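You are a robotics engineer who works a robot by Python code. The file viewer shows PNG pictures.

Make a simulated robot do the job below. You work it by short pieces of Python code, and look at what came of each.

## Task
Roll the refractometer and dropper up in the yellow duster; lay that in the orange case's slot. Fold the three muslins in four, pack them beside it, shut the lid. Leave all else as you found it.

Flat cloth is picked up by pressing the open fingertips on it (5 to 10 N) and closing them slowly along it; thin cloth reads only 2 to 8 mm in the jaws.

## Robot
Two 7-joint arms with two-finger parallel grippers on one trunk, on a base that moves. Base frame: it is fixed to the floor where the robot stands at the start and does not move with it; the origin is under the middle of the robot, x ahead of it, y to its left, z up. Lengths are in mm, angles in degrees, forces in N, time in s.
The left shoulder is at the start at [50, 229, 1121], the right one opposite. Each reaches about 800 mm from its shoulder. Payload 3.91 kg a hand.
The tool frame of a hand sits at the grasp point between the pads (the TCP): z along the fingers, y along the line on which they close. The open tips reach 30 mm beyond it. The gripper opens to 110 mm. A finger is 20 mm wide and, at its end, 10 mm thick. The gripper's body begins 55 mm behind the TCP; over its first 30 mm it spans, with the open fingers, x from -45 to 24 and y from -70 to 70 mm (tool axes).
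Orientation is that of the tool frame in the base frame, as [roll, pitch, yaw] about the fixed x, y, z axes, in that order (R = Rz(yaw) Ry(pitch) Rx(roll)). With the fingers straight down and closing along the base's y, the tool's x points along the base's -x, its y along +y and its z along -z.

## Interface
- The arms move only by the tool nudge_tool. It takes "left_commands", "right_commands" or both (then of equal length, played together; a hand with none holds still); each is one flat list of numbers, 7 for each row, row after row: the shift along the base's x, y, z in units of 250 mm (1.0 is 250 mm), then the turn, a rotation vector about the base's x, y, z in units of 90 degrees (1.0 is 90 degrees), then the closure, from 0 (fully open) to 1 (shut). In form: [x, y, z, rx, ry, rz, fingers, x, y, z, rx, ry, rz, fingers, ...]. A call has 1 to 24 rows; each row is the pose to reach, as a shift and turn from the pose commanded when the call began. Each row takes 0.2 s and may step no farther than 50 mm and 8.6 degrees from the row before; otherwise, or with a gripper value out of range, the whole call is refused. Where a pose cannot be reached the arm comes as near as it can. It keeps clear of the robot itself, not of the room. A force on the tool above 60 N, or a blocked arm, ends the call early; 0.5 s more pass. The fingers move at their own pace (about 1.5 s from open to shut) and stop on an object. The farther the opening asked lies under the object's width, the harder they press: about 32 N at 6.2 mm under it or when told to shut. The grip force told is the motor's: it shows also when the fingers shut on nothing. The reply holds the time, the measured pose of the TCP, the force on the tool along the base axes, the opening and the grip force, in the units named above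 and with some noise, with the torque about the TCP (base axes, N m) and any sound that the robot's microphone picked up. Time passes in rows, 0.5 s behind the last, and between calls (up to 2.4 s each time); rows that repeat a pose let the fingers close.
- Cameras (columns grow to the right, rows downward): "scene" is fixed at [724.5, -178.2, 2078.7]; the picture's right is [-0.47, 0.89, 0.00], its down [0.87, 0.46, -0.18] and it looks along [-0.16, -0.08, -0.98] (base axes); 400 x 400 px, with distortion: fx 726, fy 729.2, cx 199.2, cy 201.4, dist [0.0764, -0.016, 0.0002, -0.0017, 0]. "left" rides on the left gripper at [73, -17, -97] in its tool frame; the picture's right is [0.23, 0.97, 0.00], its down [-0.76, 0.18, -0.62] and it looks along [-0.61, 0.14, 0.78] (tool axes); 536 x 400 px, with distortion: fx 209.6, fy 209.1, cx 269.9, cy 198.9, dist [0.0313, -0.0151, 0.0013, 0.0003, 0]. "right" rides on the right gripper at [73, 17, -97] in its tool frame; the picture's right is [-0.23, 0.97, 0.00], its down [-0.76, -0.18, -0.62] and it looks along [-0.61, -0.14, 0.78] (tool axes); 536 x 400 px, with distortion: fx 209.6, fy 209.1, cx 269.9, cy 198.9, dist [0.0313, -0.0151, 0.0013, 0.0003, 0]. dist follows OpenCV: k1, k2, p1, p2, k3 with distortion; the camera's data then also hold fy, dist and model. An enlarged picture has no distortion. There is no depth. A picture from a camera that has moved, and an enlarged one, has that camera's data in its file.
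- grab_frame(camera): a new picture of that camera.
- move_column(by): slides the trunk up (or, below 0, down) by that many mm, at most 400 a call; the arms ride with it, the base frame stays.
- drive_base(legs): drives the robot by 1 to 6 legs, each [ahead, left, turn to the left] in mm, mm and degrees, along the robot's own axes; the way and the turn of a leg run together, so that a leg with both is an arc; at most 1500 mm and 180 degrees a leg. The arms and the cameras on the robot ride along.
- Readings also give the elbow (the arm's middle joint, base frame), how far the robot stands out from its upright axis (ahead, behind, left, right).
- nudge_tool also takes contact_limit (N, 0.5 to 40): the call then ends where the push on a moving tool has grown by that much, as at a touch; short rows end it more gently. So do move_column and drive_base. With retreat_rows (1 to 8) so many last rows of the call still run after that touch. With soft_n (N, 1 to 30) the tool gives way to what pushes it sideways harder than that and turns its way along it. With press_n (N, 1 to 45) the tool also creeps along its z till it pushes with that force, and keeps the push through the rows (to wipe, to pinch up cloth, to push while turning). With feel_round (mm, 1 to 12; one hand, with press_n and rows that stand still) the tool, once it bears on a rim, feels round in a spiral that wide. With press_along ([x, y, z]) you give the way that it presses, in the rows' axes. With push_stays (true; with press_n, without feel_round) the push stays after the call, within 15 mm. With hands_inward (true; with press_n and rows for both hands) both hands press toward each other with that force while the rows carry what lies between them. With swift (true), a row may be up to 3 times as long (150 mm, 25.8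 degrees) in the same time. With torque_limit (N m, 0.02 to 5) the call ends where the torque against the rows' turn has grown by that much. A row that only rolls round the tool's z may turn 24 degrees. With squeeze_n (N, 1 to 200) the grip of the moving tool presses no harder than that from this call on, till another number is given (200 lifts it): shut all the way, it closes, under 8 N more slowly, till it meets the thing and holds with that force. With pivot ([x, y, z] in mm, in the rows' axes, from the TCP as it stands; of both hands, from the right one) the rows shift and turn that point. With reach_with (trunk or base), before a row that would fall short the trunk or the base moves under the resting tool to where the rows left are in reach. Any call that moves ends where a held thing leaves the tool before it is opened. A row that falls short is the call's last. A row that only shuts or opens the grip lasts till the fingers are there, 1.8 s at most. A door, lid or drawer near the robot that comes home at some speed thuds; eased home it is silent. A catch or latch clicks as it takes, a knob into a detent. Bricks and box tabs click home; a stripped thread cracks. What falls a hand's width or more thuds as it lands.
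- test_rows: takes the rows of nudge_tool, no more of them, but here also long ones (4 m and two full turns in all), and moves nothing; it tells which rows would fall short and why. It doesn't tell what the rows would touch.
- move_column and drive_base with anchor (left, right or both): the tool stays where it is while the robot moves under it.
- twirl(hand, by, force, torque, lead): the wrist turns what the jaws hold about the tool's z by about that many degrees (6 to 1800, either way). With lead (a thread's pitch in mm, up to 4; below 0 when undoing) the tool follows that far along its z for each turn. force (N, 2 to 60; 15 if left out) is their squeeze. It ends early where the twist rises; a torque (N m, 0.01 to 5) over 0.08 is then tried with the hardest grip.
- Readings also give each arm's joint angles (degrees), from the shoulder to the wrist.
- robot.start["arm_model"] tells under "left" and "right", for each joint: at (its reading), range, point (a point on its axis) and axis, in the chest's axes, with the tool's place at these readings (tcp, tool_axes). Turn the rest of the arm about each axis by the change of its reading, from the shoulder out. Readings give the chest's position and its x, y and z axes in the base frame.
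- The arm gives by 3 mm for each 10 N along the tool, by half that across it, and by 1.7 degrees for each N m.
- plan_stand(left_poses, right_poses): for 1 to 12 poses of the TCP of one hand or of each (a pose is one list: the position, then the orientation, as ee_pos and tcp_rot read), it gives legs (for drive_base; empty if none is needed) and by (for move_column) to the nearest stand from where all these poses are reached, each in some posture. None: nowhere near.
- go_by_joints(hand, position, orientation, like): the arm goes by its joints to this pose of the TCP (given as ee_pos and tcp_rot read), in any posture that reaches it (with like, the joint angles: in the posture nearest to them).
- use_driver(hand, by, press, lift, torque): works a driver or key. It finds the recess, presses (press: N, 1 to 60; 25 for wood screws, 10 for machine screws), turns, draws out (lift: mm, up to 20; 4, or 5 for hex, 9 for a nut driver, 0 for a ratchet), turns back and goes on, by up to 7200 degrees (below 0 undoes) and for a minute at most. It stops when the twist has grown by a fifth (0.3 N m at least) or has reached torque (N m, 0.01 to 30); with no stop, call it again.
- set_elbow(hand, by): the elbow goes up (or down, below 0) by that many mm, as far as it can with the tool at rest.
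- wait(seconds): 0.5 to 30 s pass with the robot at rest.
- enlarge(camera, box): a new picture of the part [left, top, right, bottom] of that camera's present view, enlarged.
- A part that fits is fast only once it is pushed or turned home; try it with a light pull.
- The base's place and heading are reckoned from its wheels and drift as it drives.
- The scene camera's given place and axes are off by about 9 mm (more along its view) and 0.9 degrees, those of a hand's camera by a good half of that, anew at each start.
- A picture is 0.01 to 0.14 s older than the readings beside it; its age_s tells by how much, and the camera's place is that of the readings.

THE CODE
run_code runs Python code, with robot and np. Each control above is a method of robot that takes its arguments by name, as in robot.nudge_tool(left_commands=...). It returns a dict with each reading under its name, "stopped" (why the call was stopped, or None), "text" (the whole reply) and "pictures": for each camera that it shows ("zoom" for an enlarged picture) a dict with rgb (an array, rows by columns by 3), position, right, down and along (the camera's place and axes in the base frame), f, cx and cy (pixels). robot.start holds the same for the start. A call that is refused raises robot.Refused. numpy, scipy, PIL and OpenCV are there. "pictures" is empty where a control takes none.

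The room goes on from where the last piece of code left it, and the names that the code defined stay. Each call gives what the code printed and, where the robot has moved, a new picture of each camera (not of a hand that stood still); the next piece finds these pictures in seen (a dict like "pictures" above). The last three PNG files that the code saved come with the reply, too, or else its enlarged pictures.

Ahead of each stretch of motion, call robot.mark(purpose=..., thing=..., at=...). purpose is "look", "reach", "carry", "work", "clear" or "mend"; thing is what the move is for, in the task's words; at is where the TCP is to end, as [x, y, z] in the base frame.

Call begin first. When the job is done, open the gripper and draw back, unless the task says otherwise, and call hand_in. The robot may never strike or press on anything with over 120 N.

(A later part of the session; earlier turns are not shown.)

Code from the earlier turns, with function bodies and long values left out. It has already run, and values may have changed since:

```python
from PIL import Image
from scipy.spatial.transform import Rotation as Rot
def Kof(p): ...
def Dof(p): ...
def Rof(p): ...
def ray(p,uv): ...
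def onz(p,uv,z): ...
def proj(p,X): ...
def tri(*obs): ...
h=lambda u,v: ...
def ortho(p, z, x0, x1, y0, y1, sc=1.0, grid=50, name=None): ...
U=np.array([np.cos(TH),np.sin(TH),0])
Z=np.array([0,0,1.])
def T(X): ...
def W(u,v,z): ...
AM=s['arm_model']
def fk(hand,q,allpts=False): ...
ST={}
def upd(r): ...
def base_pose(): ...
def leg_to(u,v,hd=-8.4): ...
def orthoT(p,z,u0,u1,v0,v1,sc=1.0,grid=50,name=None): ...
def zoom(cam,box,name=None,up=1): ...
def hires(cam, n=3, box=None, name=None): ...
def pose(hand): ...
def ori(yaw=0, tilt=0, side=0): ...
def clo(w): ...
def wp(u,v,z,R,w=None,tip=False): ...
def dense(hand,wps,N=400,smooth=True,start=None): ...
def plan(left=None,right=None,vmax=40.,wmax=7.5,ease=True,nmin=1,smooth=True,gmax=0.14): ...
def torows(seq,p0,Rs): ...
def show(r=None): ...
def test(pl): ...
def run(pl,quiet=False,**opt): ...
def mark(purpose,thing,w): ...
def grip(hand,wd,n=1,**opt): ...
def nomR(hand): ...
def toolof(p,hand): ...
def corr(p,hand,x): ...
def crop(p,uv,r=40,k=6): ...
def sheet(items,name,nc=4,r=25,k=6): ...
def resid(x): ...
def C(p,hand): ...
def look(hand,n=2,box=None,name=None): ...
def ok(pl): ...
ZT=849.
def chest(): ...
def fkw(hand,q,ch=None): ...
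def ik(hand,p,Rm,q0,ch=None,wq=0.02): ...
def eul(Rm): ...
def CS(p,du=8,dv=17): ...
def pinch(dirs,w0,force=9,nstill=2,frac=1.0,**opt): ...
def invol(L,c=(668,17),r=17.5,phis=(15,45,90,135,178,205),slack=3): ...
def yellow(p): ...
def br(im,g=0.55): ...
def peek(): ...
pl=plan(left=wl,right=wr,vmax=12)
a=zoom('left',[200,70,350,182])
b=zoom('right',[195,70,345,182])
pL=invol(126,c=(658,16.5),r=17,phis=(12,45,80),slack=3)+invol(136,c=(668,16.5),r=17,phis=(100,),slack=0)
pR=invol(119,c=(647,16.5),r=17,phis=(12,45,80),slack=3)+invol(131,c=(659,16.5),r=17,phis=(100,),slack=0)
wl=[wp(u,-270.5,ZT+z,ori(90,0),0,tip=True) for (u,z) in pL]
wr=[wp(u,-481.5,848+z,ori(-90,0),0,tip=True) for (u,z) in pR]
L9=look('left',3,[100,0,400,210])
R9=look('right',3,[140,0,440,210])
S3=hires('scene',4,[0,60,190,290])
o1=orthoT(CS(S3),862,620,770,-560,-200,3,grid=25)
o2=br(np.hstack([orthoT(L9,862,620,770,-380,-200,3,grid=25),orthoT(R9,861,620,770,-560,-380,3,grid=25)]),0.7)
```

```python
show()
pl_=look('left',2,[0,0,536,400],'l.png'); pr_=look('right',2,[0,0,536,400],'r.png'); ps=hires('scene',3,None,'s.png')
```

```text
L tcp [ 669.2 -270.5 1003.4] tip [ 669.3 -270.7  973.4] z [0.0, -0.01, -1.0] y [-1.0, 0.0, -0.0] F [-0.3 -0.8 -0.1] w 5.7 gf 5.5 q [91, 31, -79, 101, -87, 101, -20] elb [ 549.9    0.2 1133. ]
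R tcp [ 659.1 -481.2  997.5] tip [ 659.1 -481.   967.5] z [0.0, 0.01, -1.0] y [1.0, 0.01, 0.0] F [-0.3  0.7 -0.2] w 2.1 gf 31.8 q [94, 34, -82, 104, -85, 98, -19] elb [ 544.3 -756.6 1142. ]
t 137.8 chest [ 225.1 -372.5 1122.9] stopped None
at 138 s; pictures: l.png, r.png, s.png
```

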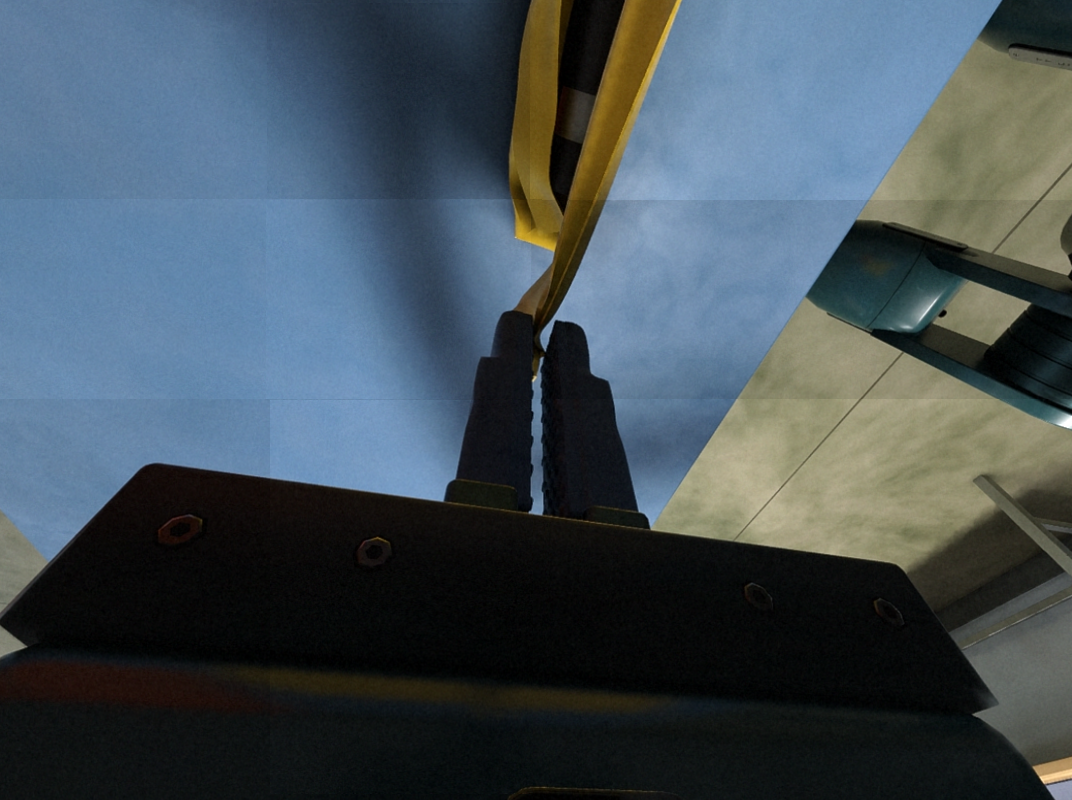

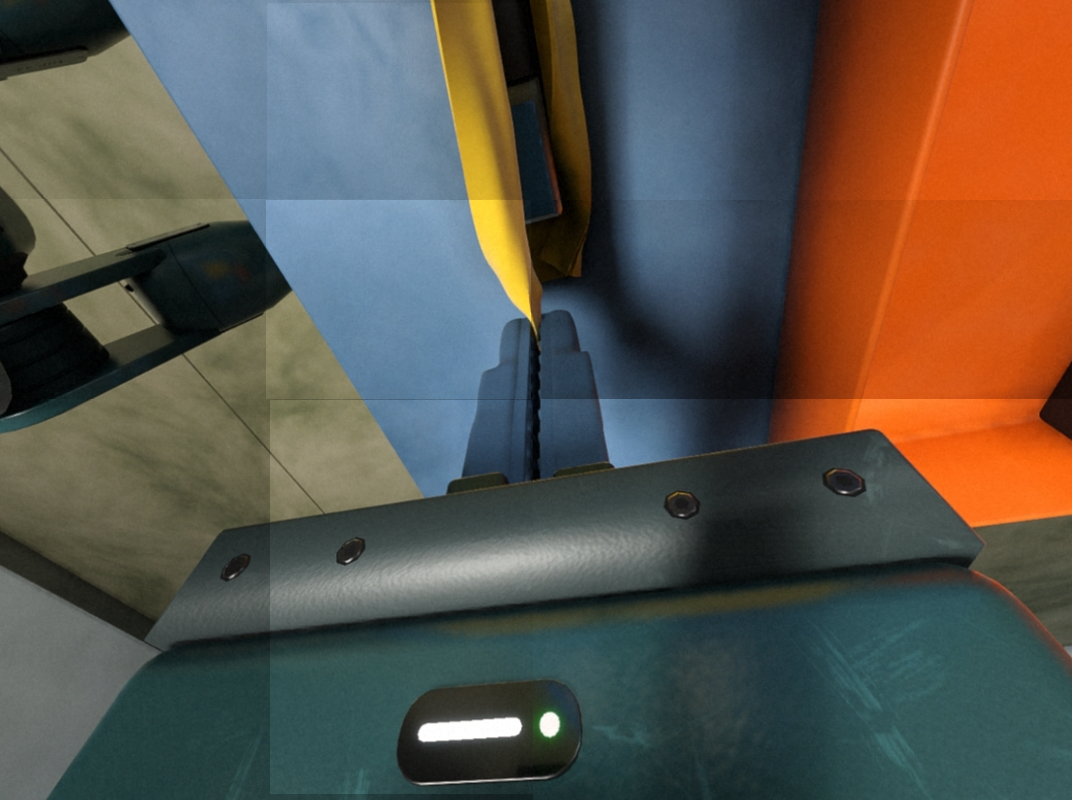

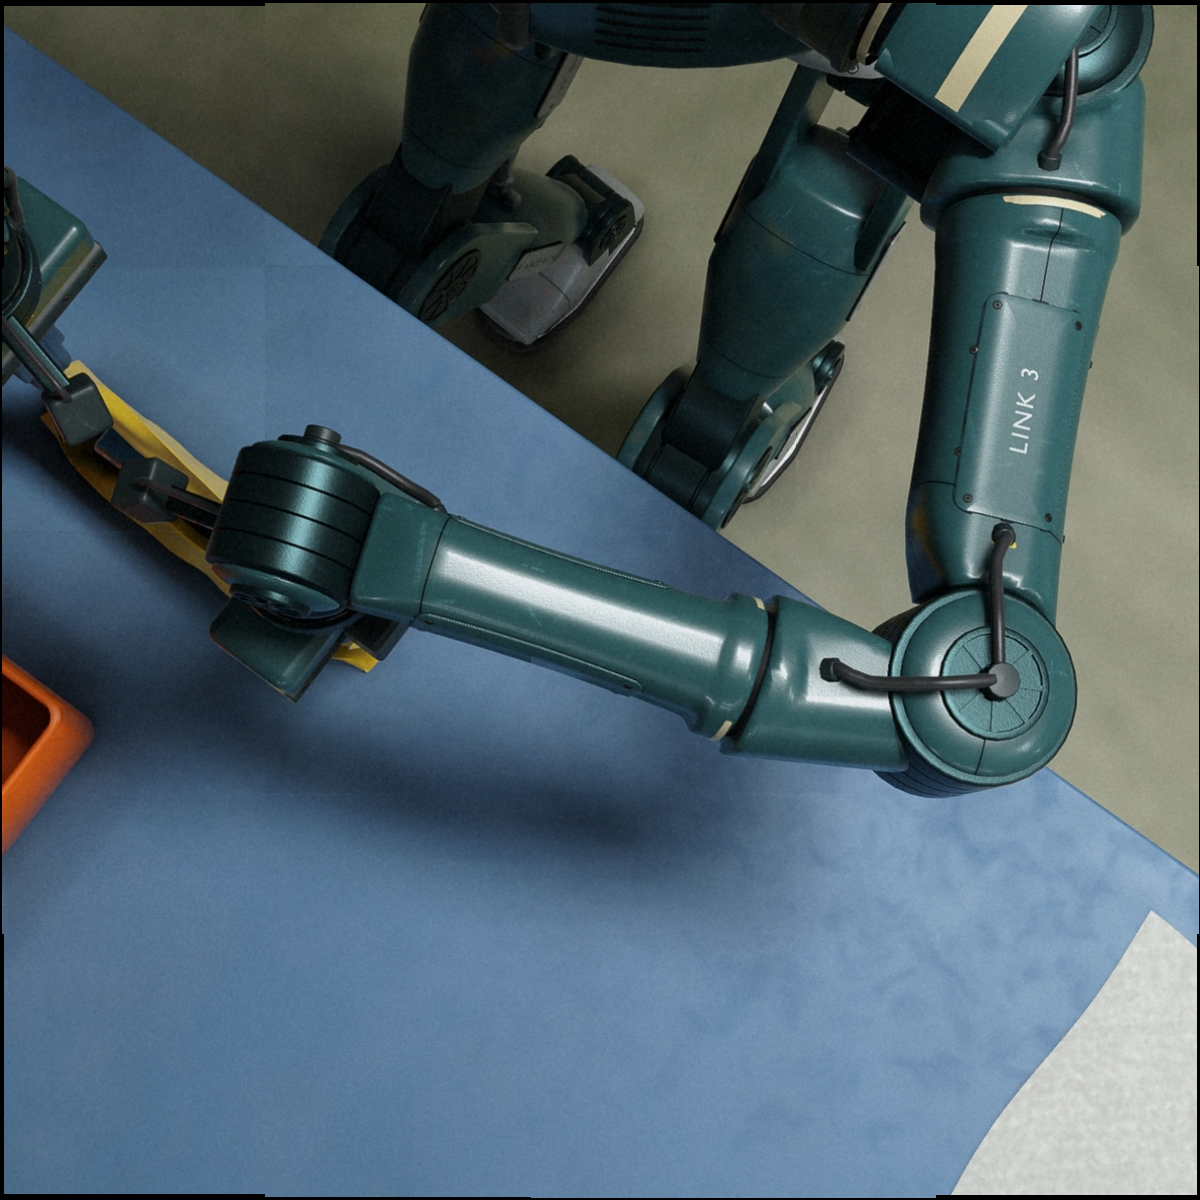

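```python
RL=ori(90);RR=ori(-90)
aL=invol(136,c=(663,16.5),r=17,phis=(120,145,168))+[(741,22),(737,6)]
aR=invol(131,c=(660,16.5),r=17,phis=(120,145,168))+[(734,22),(730,6)]
print(np.round(aL),np.round(aR))
Lw=[wp(u,-270.6,849+h,RL,None,True) for u,h in aL]
Rw=[wp(u,-481,848+h,RR,None,True) for u,h in aR]
pl=ok(plan(left=Lw,right=Rw,vmax=16))
print(len(pl['left']))
mark('work','yellow duster',Rw[-1])
r=run(pl)
pl_=look('left',2,[0,0,536,300],'l.png'); pr_=look('right',2,[0,0,536,300],'r.png')
```

```text
[[697. 109.]
 [727.  82.]
 [741.  50.]
 [741.  22.]
 [737.   6.]] [[691. 105.]
 [720.  79.]
 [733.  49.]
 [734.  22.]
 [730.   6.]]
11
L tcp [ 737.1 -270.3  885.2] tip [ 737.  -270.3  855.2] z [-0.0, 0.0, -1.0] y [-1.0, 0.0, 0.0] F [-0.  -0.4  1.7] w 1.8 gf 31.9 q [81, 25, -86, 83, -98, 90, -33] elb [ 560.1  -27.6 1079.9]
R tcp [ 730. -481.  884.] tip [ 729.9 -481.   854. ] z [-0.0, 0.0, -1.0] y [1.0, -0.01, -0.0] F [-0.4  0.2  0. ] w 2.1 gf 32.2 q [83, 28, -89, 86, -96, 88, -31] elb [ 558.4 -727.3 1089. ]
t 140.5 chest [ 224.9 -372.6 1123. ] stopped None
left joints allow a turn about the tool's z of: [140.0, -210.0]
right joints allow a turn about the tool's z of: [200.0, -140.0]
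at 141 s; pictures: scene, right, left, l.png, r.png
```

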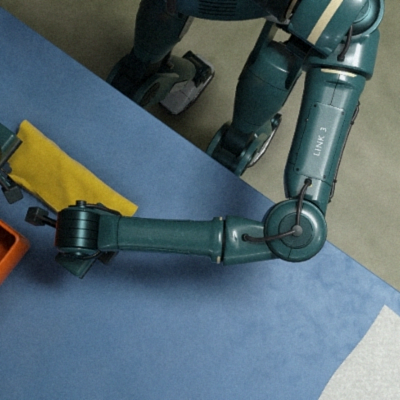

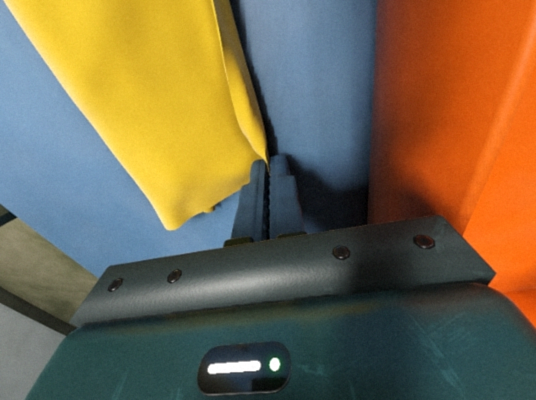

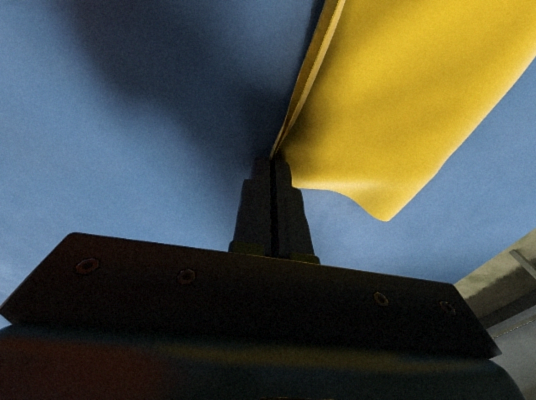

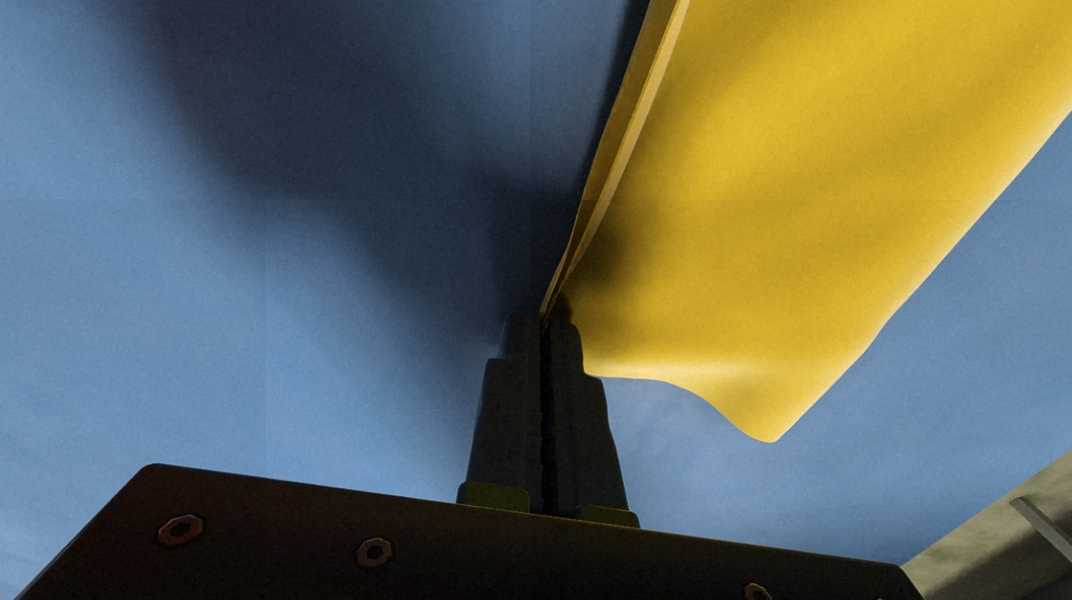

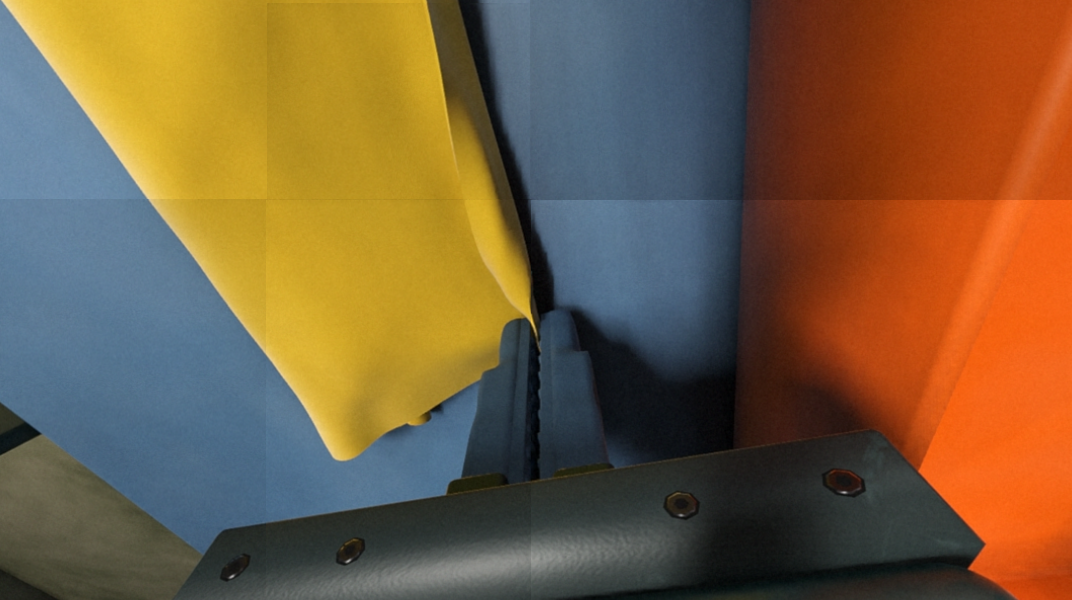

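```python
a=orthoT(pl_,860,600,800,-520,-220,3,20); b=orthoT(pr_,860,600,800,-520,-220,3,20)
print(type(a))
a=np.array(a);b=np.array(b)
Image.fromarray(br(np.vstack([a,b]),0.7)).save('a.png')
ps=CS(hires('scene',4,[0,100,160,260],'s.png'))
orthoT(ps,862,600,800,-520,-220,3,20,'b.png')
```

```text
<class 'numpy.ndarray'>
at 141 s; pictures: a.png, s.png, b.png
```

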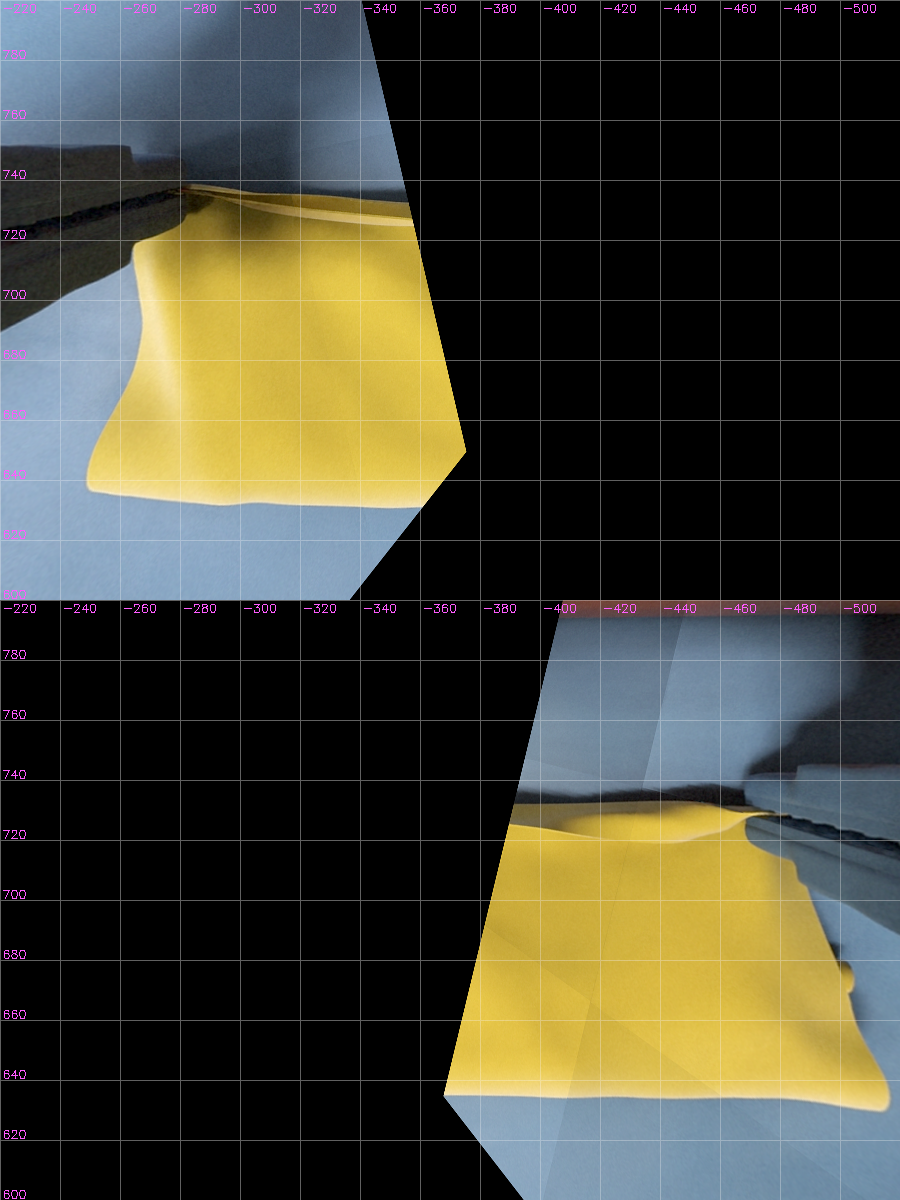

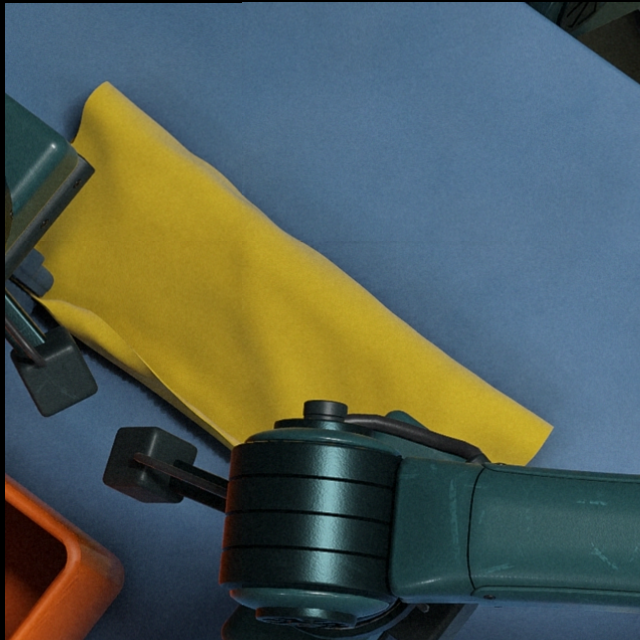

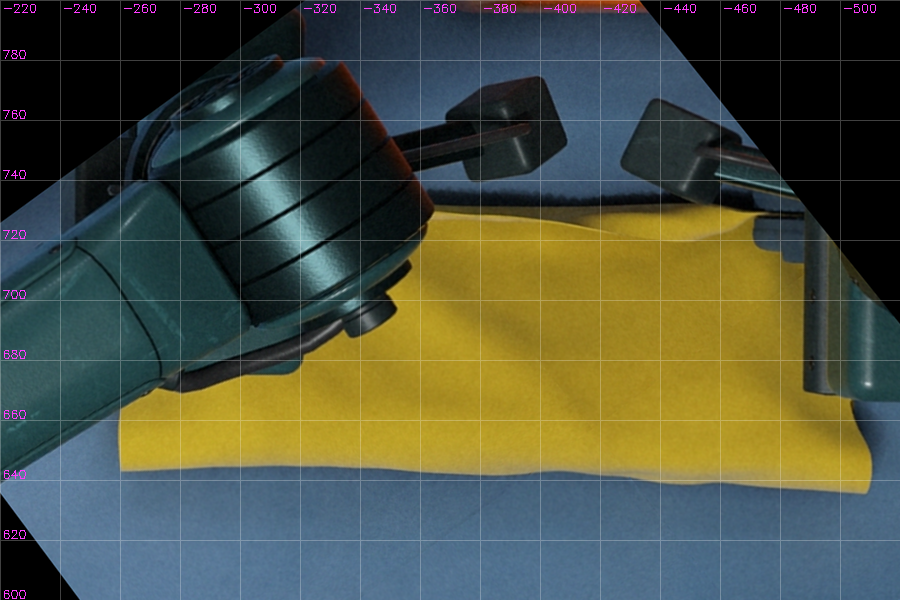

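```python
Lw=[wp(741,-270.6,854.5,RL,12,True),wp(745,-270.6,854,RL,20,True),wp(760,-270.6,854.5,RL,20,True),wp(768,-270.6,866,RL,20,True)]
Rw=[wp(734,-481,853.5,RR,12,True),wp(738,-481,853,RR,20,True),wp(753,-481,853.5,RR,20,True),wp(759,-481,866,RR,20,True)]
pl=ok(plan(left=Lw,right=Rw,vmax=9,gmax=0.09,ease=False))
print(len(pl['left']))
for k in pl: print([(np.round(T(p+30*R[:,2]))[[0,2]].tolist(),round(110*(1-g))) for p,R,g in pl[k]])
```

```text
6
[([740.0, 855.0], 9), ([743.0, 854.0], 18), ([751.0, 854.0], 20), ([759.0, 854.0], 20), ([765.0, 859.0], 20), ([768.0, 866.0], 20)]
[([733.0, 854.0], 9), ([736.0, 853.0], 18), ([744.0, 853.0], 20), ([752.0, 853.0], 20), ([757.0, 858.0], 20), ([759.0, 866.0], 20)]
at 141 s; pictures: scene
```

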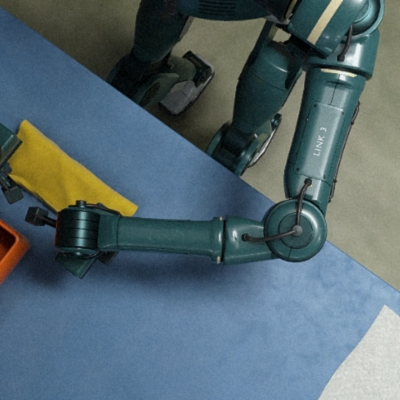

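```python
Lw2=[wp(764,-255,895,RL,26,True),wp(720,-170,935,RL,26,True),wp(690,-110,945,RL,26,True)]
Rw2=[wp(750,-470,895,RR,34,True),wp(705,-415,920,RR,58,True),wp(676,-385,912,RR,70,True)]
mark('clear','yellow duster',Rw[-1])
r=run(pl,quiet=True)
if not r['stopped']:
    mark('reach','rolled duster',Rw2[-1])
    r=run(ok(plan(left=Lw2,right=Rw2,vmax=35)))
pr_=look('right',2,[0,0,536,300],'r.png')
ps=CS(hires('scene',4,[0,100,160,260]))
a=orthoT(pr_,860,600,800,-520,-220,3,20); b=orthoT(ps,862,600,800,-520,-220,3,20)
Image.fromarray(br(np.vstack([a,b]),0.7)).save('a.png')
```

```text
L tcp [ 690.6 -110.   974.8] tip [ 690.5 -110.   944.8] z [-0.0, 0.0, -1.0] y [-1.0, 0.0, 0.0] F [-0.1 -0.2  0.2] w 26.4 gf 0.0 q [87, 53, -79, 101, -90, 99, -43] elb [ 474.4   93.4 1118. ]
R tcp [ 675.7 -385.6  941.6] tip [ 675.8 -385.4  911.6] z [0.0, 0.01, -1.0] y [1.0, -0.0, 0.0] F [-0.1  0.2 -0.3] w 70.5 gf 0.1 q [88, 17, -86, 92, -92, 93, -15] elb [ 578.2 -671.8 1114.2]
t 144.2 chest [ 225.2 -372.8 1122.9] stopped None
left joints allow a turn about the tool's z of: [130.0, -210.0]
right joints allow a turn about the tool's z of: [190.0, -150.0]
at 144 s; pictures: scene, right, left, r.png, a.png
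```

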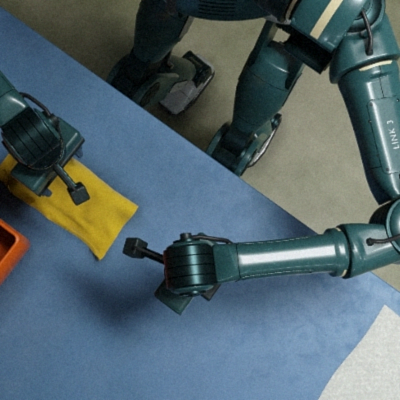

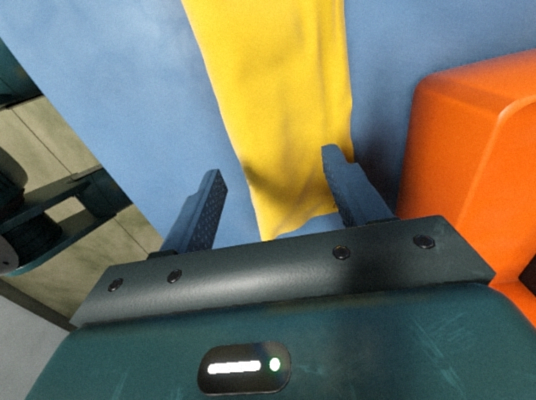

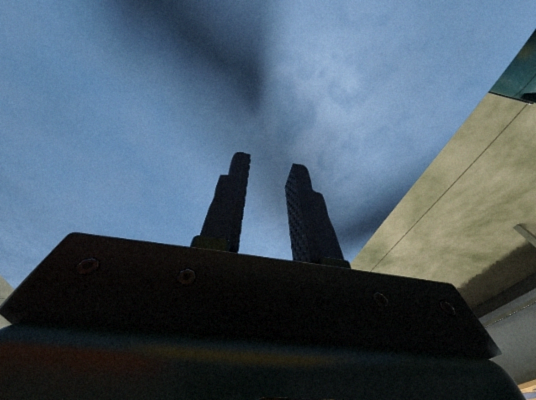

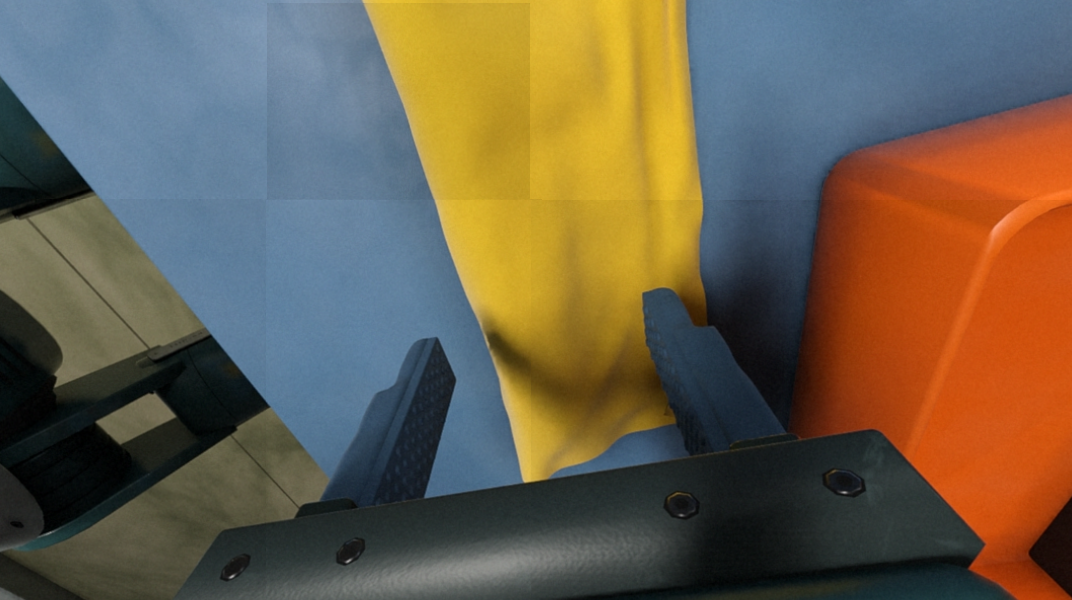

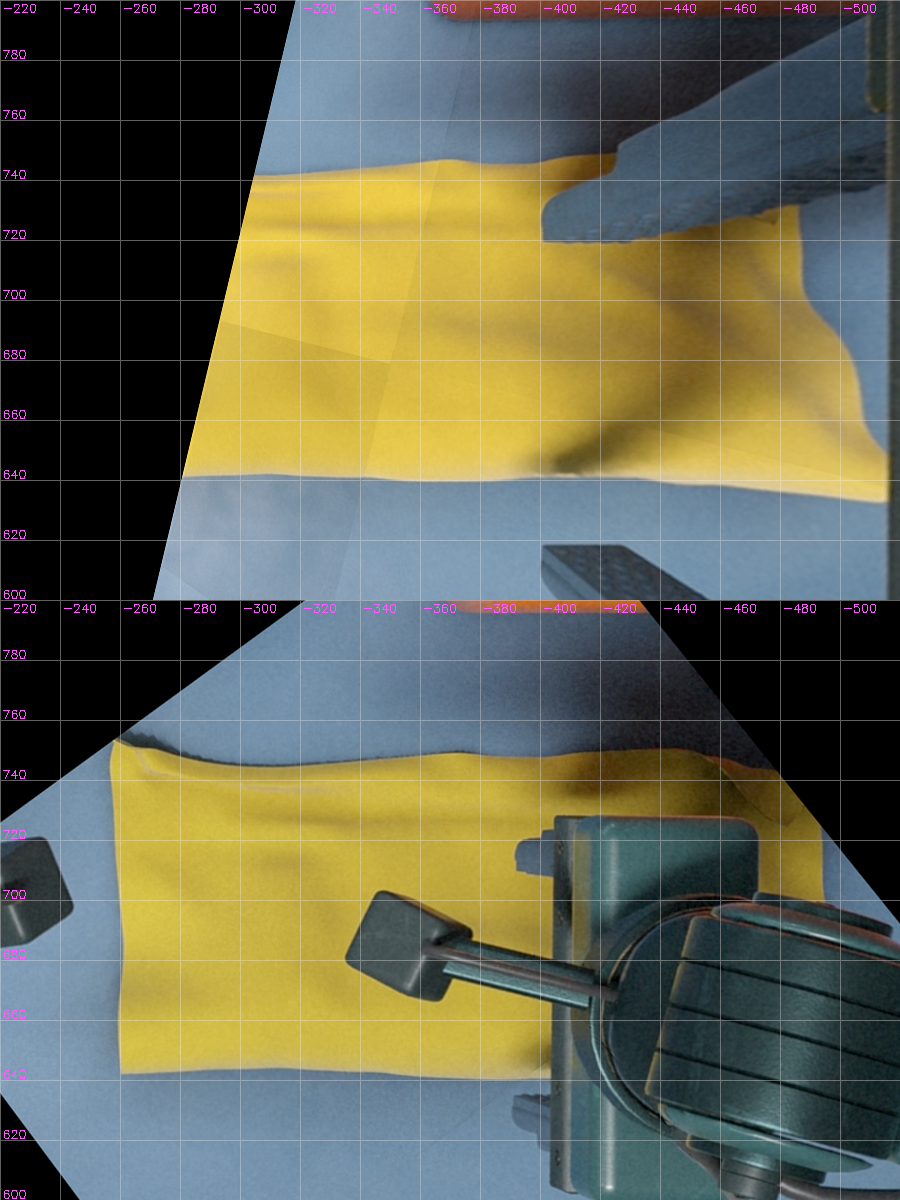

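```python
w1=wp(668.5,-380,880,RR,62,True); w2=wp(668.5,-380,851.5,RR,62,True)
mark('reach','rolled duster',w2)
r=run(ok(plan(right=[w1,w2],vmax=14)),quiet=True)
print(T(pose('right')[0]),T(ST['right_force']),ST['right_gripper_width'])
pr_=look('right',2,[0,0,536,300],'r.png')
```

```text
[ 669.1 -379.3  881.6] [-0.3  0.1  0.3] 63.6
at 146 s; pictures: scene, right, r.png
```

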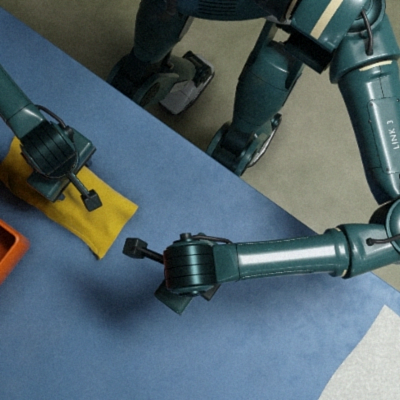

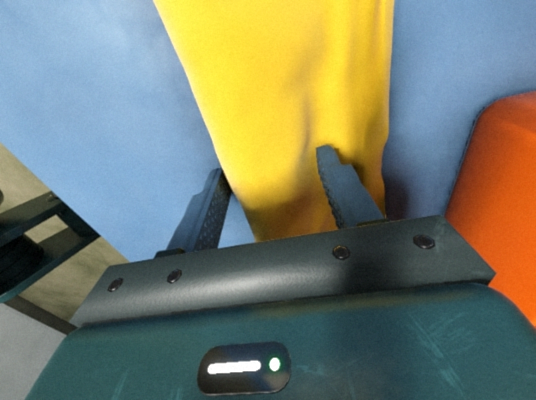

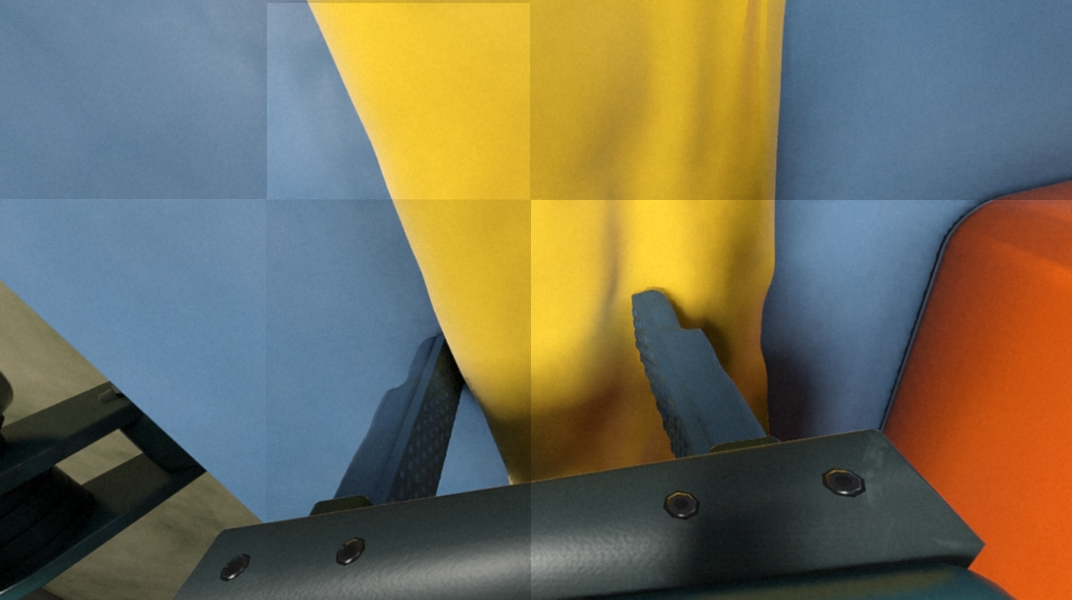

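```python
rows=[wp(667.5,-379.5,851.2,RR,55,True),wp(665.5,-379.5,851,RR,47,True),wp(663.5,-379.5,851,RR,39,True),wp(662.5,-379.5,851,RR,28,True),wp(662.5,-379.5,851,RR,0,True),wp(662.5,-379.5,851,RR,0,True)]
mark('reach','rolled duster',rows[-1])
r=run({'right':rows},squeeze_n=22)
pr_=look('right',2,[0,0,536,300],'r.png')
ps=CS(hires('scene',4,[0,100,160,260])); orthoT(ps,862,600,800,-520,-220,3,20,'b.png');
```

```text
L tcp [ 690.4 -110.   974.8] tip [ 690.3 -110.   944.8] z [-0.0, 0.0, -1.0] y [-1.0, 0.0, 0.0] F [-0.3 -0.2  0.1] w 26.4 gf 0.1 q [87, 53, -79, 101, -90, 99, -43] elb [ 474.5   93.3 1118.1]
R tcp [ 662.1 -380.   880.7] tip [ 662.  -380.   850.7] z [-0.01, -0.0, -1.0] y [1.0, 0.0, -0.01] F [-0.3  0.2  0. ] w 42.3 gf 19.8 q [82, 16, -90, 93, -97, 88, -13] elb [ 576.7 -666.8 1083.1]
t 147.9 chest [ 224.9 -372.7 1122.9] stopped None
left_mean force: [-0.31, -0.08, 0.19]
right_mean force: [-0.41, 0.3, 0.33]
right joints allow a turn about the tool's z of: [190.0, -160.0]
at 148 s; pictures: scene, right, r.png, b.png
```

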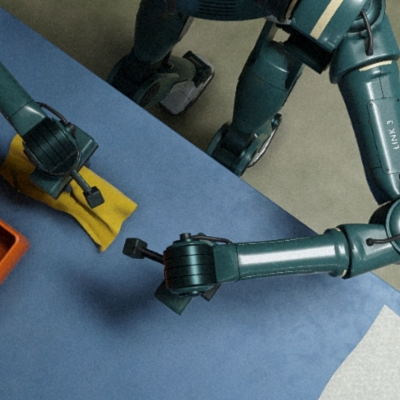

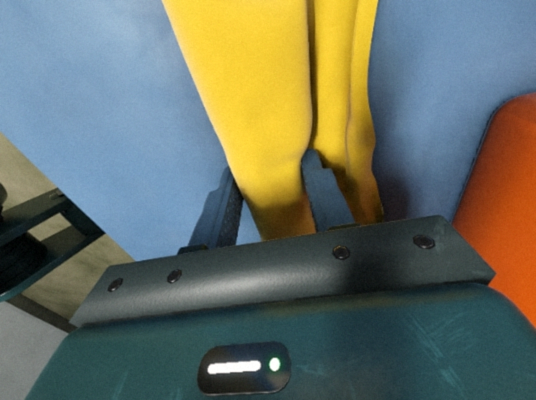

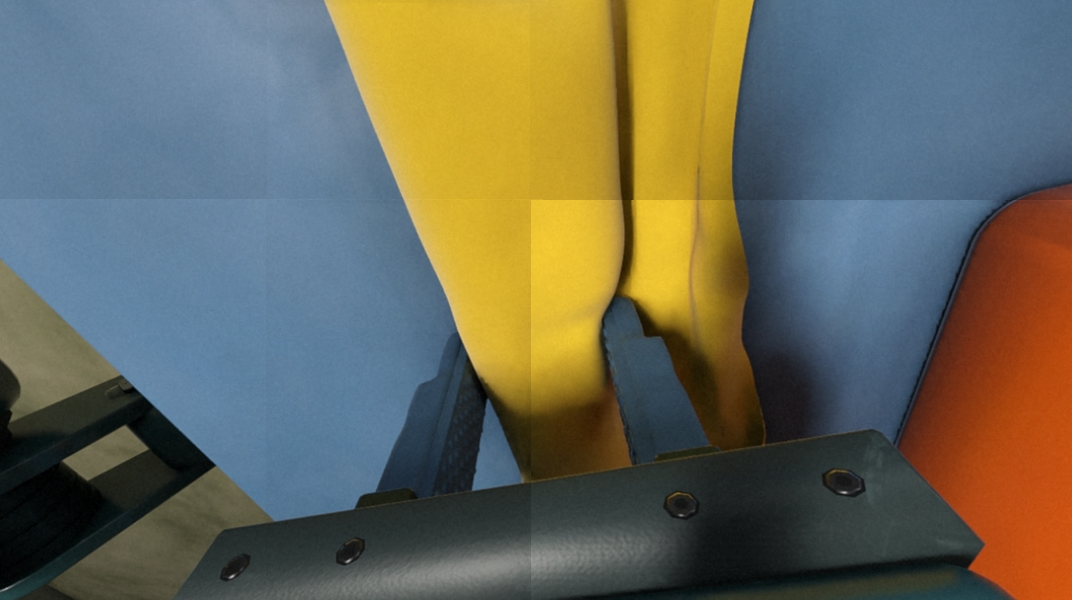

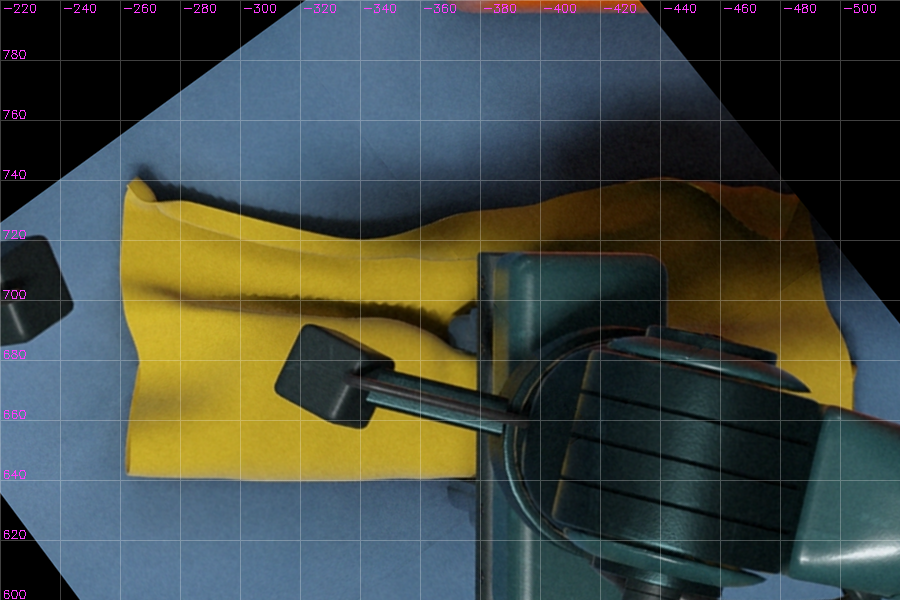

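```python
zs=[851.7,852.7,854,855.5,857,859,861,861,861]
rows=[wp(662.3,-379.8,z,RR,0,True) for z in zs]
mark('carry','rolled duster',rows[-1])
r=run({'right':rows})
pr_=look('right',2,[0,0,536,300],'r.png')
ps=CS(hires('scene',4,[0,100,160,260])); orthoT(ps,870,600,800,-520,-220,3,20,'b.png');
```

```text
L tcp [ 690.8 -110.   974.7] tip [ 690.7 -110.   944.7] z [-0.0, 0.0, -1.0] y [-1.0, 0.0, 0.0] F [-0.3 -0.2  0. ] w 26.4 gf 0.1 q [87, 53, -79, 101, -90, 99, -43] elb [ 475.3   93.5 1118. ]
R tcp [ 662.2 -380.   891.4] tip [ 662.3 -379.9  861.4] z [0.0, 0.0, -1.0] y [1.0, 0.0, 0.0] F [-0.1  0.1 -2.1] w 42.3 gf 20.4 q [83, 16, -89, 94, -96, 89, -13] elb [ 576.8 -669.  1088.1]
t 149.9 chest [ 225.2 -372.6 1122.9] stopped None
left_mean force: [-0.33, -0.17, 0.08]
right_mean force: [-0.25, 0.1, -2.11]
right joints allow a turn about the tool's z of: [190.0, -160.0]
at 150 s; pictures: scene, right, r.png, b.png
```

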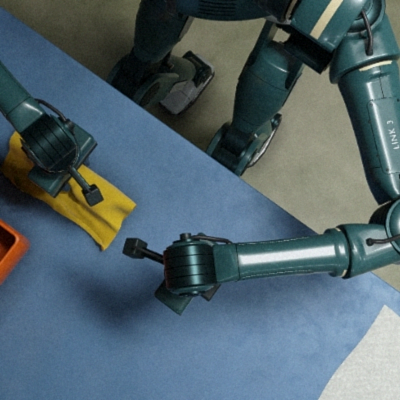

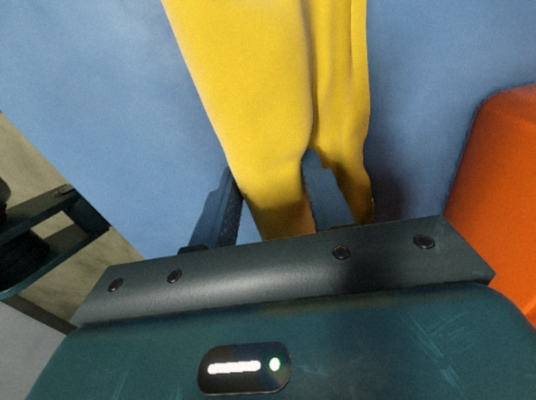

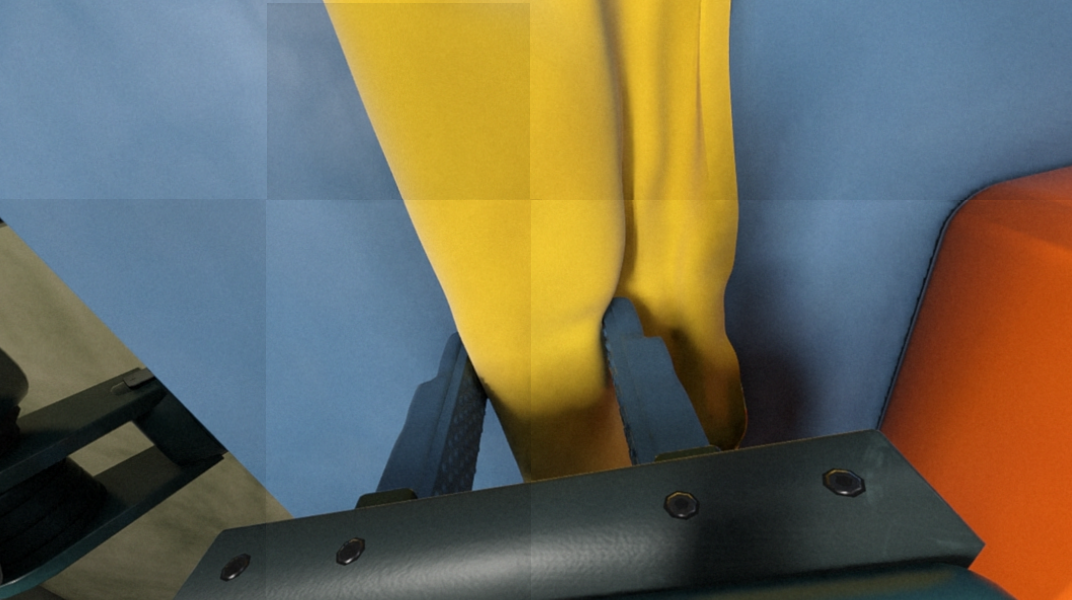

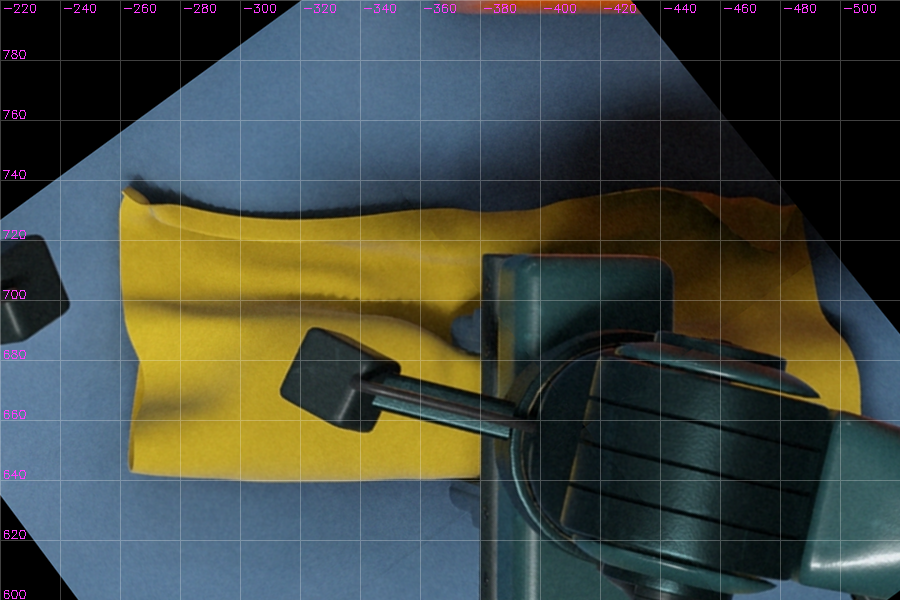

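```python
print(AM['right']['range']); print(ST['stands out'], ST['trunk travel left (down, up)'], ST['chest axes'], base_pose(), T(np.r_[base_pose()[:2],0]))
c0,Rc0=chest()
def chest_at(u,v,hd,dz=0):
    # hd relative to the table normal
    x,y,a=base_pose(); Rz=Rot.from_euler('z',(hd-8.4)-a,degrees=True).as_matrix()
    c0,Rc0=chest()
    return (W(u,v,0)+Rz@(c0-np.array([x,y,0]))+Z*dz,Rz@Rc0)
q0=np.array(ST['right_joint angles'])
for (u,v,hd) in [(285,-373,10),(285,-373,20),(300,-340,10),(300,-340,0),(285,-350,15),(285,-400,20),(270,-373,25)]:
    ch=chest_at(u,v,hd); out=[]
    q=q0
    for w in [wp(800,-470,1000,ori(-90,5),tip=True),wp(1000,-537,990,ori(-90,13),tip=True),wp(1054,-537,857,ori(-90,13),tip=True)]:
        q,e=ik('right',w[0],w[1],q,ch); out.append((np.round(q).astype(int).tolist(),round(e,1)))
    print((u,v,hd),out)
```

```text
[[-66.0, 170.0], [-23.0, 147.0], [-147.0, 147.0], [2.0, 144.0], [-164.0, 164.0], [-115.0, 115.0], [-172.0, 172.0]]
[520.0, 300.0, 530.0, 350.0] [-342.0, 161.0] [[0.9898, -0.1427, -0.0001], [0.1427, 0.9898, 0.0], [0.0001, 0.0, 1.0]] [ 169.2 -403.1   -7.8] [ 226.3 -374.1    0. ]
(285, -373, 10) [([96, 40, -81, 96, -89, 101, -24], np.float64(0.0)), ([97, 24, -86, 40, -97, 87, -65], np.float64(0.0)), ([85, 9, -88, 8, -95, 68, -81], np.float64(18.2))]
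(285, -373, 20) [([96, 56, -79, 106, -87, 102, -20], np.float64(0.0)), ([96, 45, -84, 59, -99, 90, -57], np.float64(0.0)), ([84, 31, -85, 29, -99, 74, -71], np.float64(0.0))]
(300, -340, 10) [([96, 47, -80, 102, -88, 101, -25], np.float64(0.0)), ([96, 32, -85, 50, -97, 88, -63], np.float64(0.0)), ([85, 12, -85, 8, -96, 71, -84], np.float64(6.5))]
(300, -340, 0) [([96, 32, -81, 91, -89, 100, -30], np.float64(0.0)), ([97, 5, -86, 17, -95, 85, -78], np.float64(0.1)), ([84, 1, -87, 8, -96, 64, -83], np.float64(33.9))]
(285, -350, 15) [([96, 52, -80, 103, -88, 101, -24], np.float64(0.0)), ([96, 38, -85, 51, -98, 89, -62], np.float64(0.0)), ([85, 16, -84, 8, -97, 72, -84], np.float64(4.1))]
(285, -400, 20) [([96, 51, -80, 104, -88, 102, -17], np.float64(0.0)), ([96, 42, -85, 58, -99, 90, -54], np.float64(0.0)), ([84, 27, -85, 27, -99, 74, -70], np.float64(0.0))]
(270, -373, 25) [([96, 63, -79, 107, -87, 103, -21], np.float64(0.0)), ([96, 51, -84, 60, -99, 90, -57], np.float64(0.0)), ([83, 38, -84, 32, -98, 74, -71], np.float64(0.0))]
at 150 s; pictures: none, as the robot has not moved
```

```python
ws=[wp(664,-382,885,RR,0,True),wp(700,-415,940,RR,0,True)]
mark('carry','rolled duster',ws[-1])
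r=run(ok(plan(right=ws,vmax=14)))
pr_=look('right',2,[0,0,536,300],'r.png')
ps=CS(hires('scene',4,[0,100,160,260],'s.png'))
```

```text
L tcp [ 690.8 -110.   974.6] tip [ 690.7 -110.   944.6] z [-0.0, 0.0, -1.0] y [-1.0, 0.0, 0.0] F [-0.4 -0.3  0. ] w 26.4 gf 0.0 q [87, 53, -79, 101, -90, 99, -43] elb [ 475.3   93.5 1118. ]
R tcp [ 700.5 -414.5  969.9] tip [ 700.3 -414.6  939.9] z [-0.01, -0.0, -1.0] y [1.0, -0.01, -0.01] F [-0.5  0.5 -1.9] w 42.3 gf 20.0 q [91, 20, -84, 88, -90, 96, -21] elb [ 575.2 -685.4 1128.1]
t 152.1 chest [ 225.2 -372.6 1122.9] stopped None
right joints allow a turn about the tool's z of: [190.0, -150.0]
at 154 s; pictures: scene, right, r.png, s.png
```

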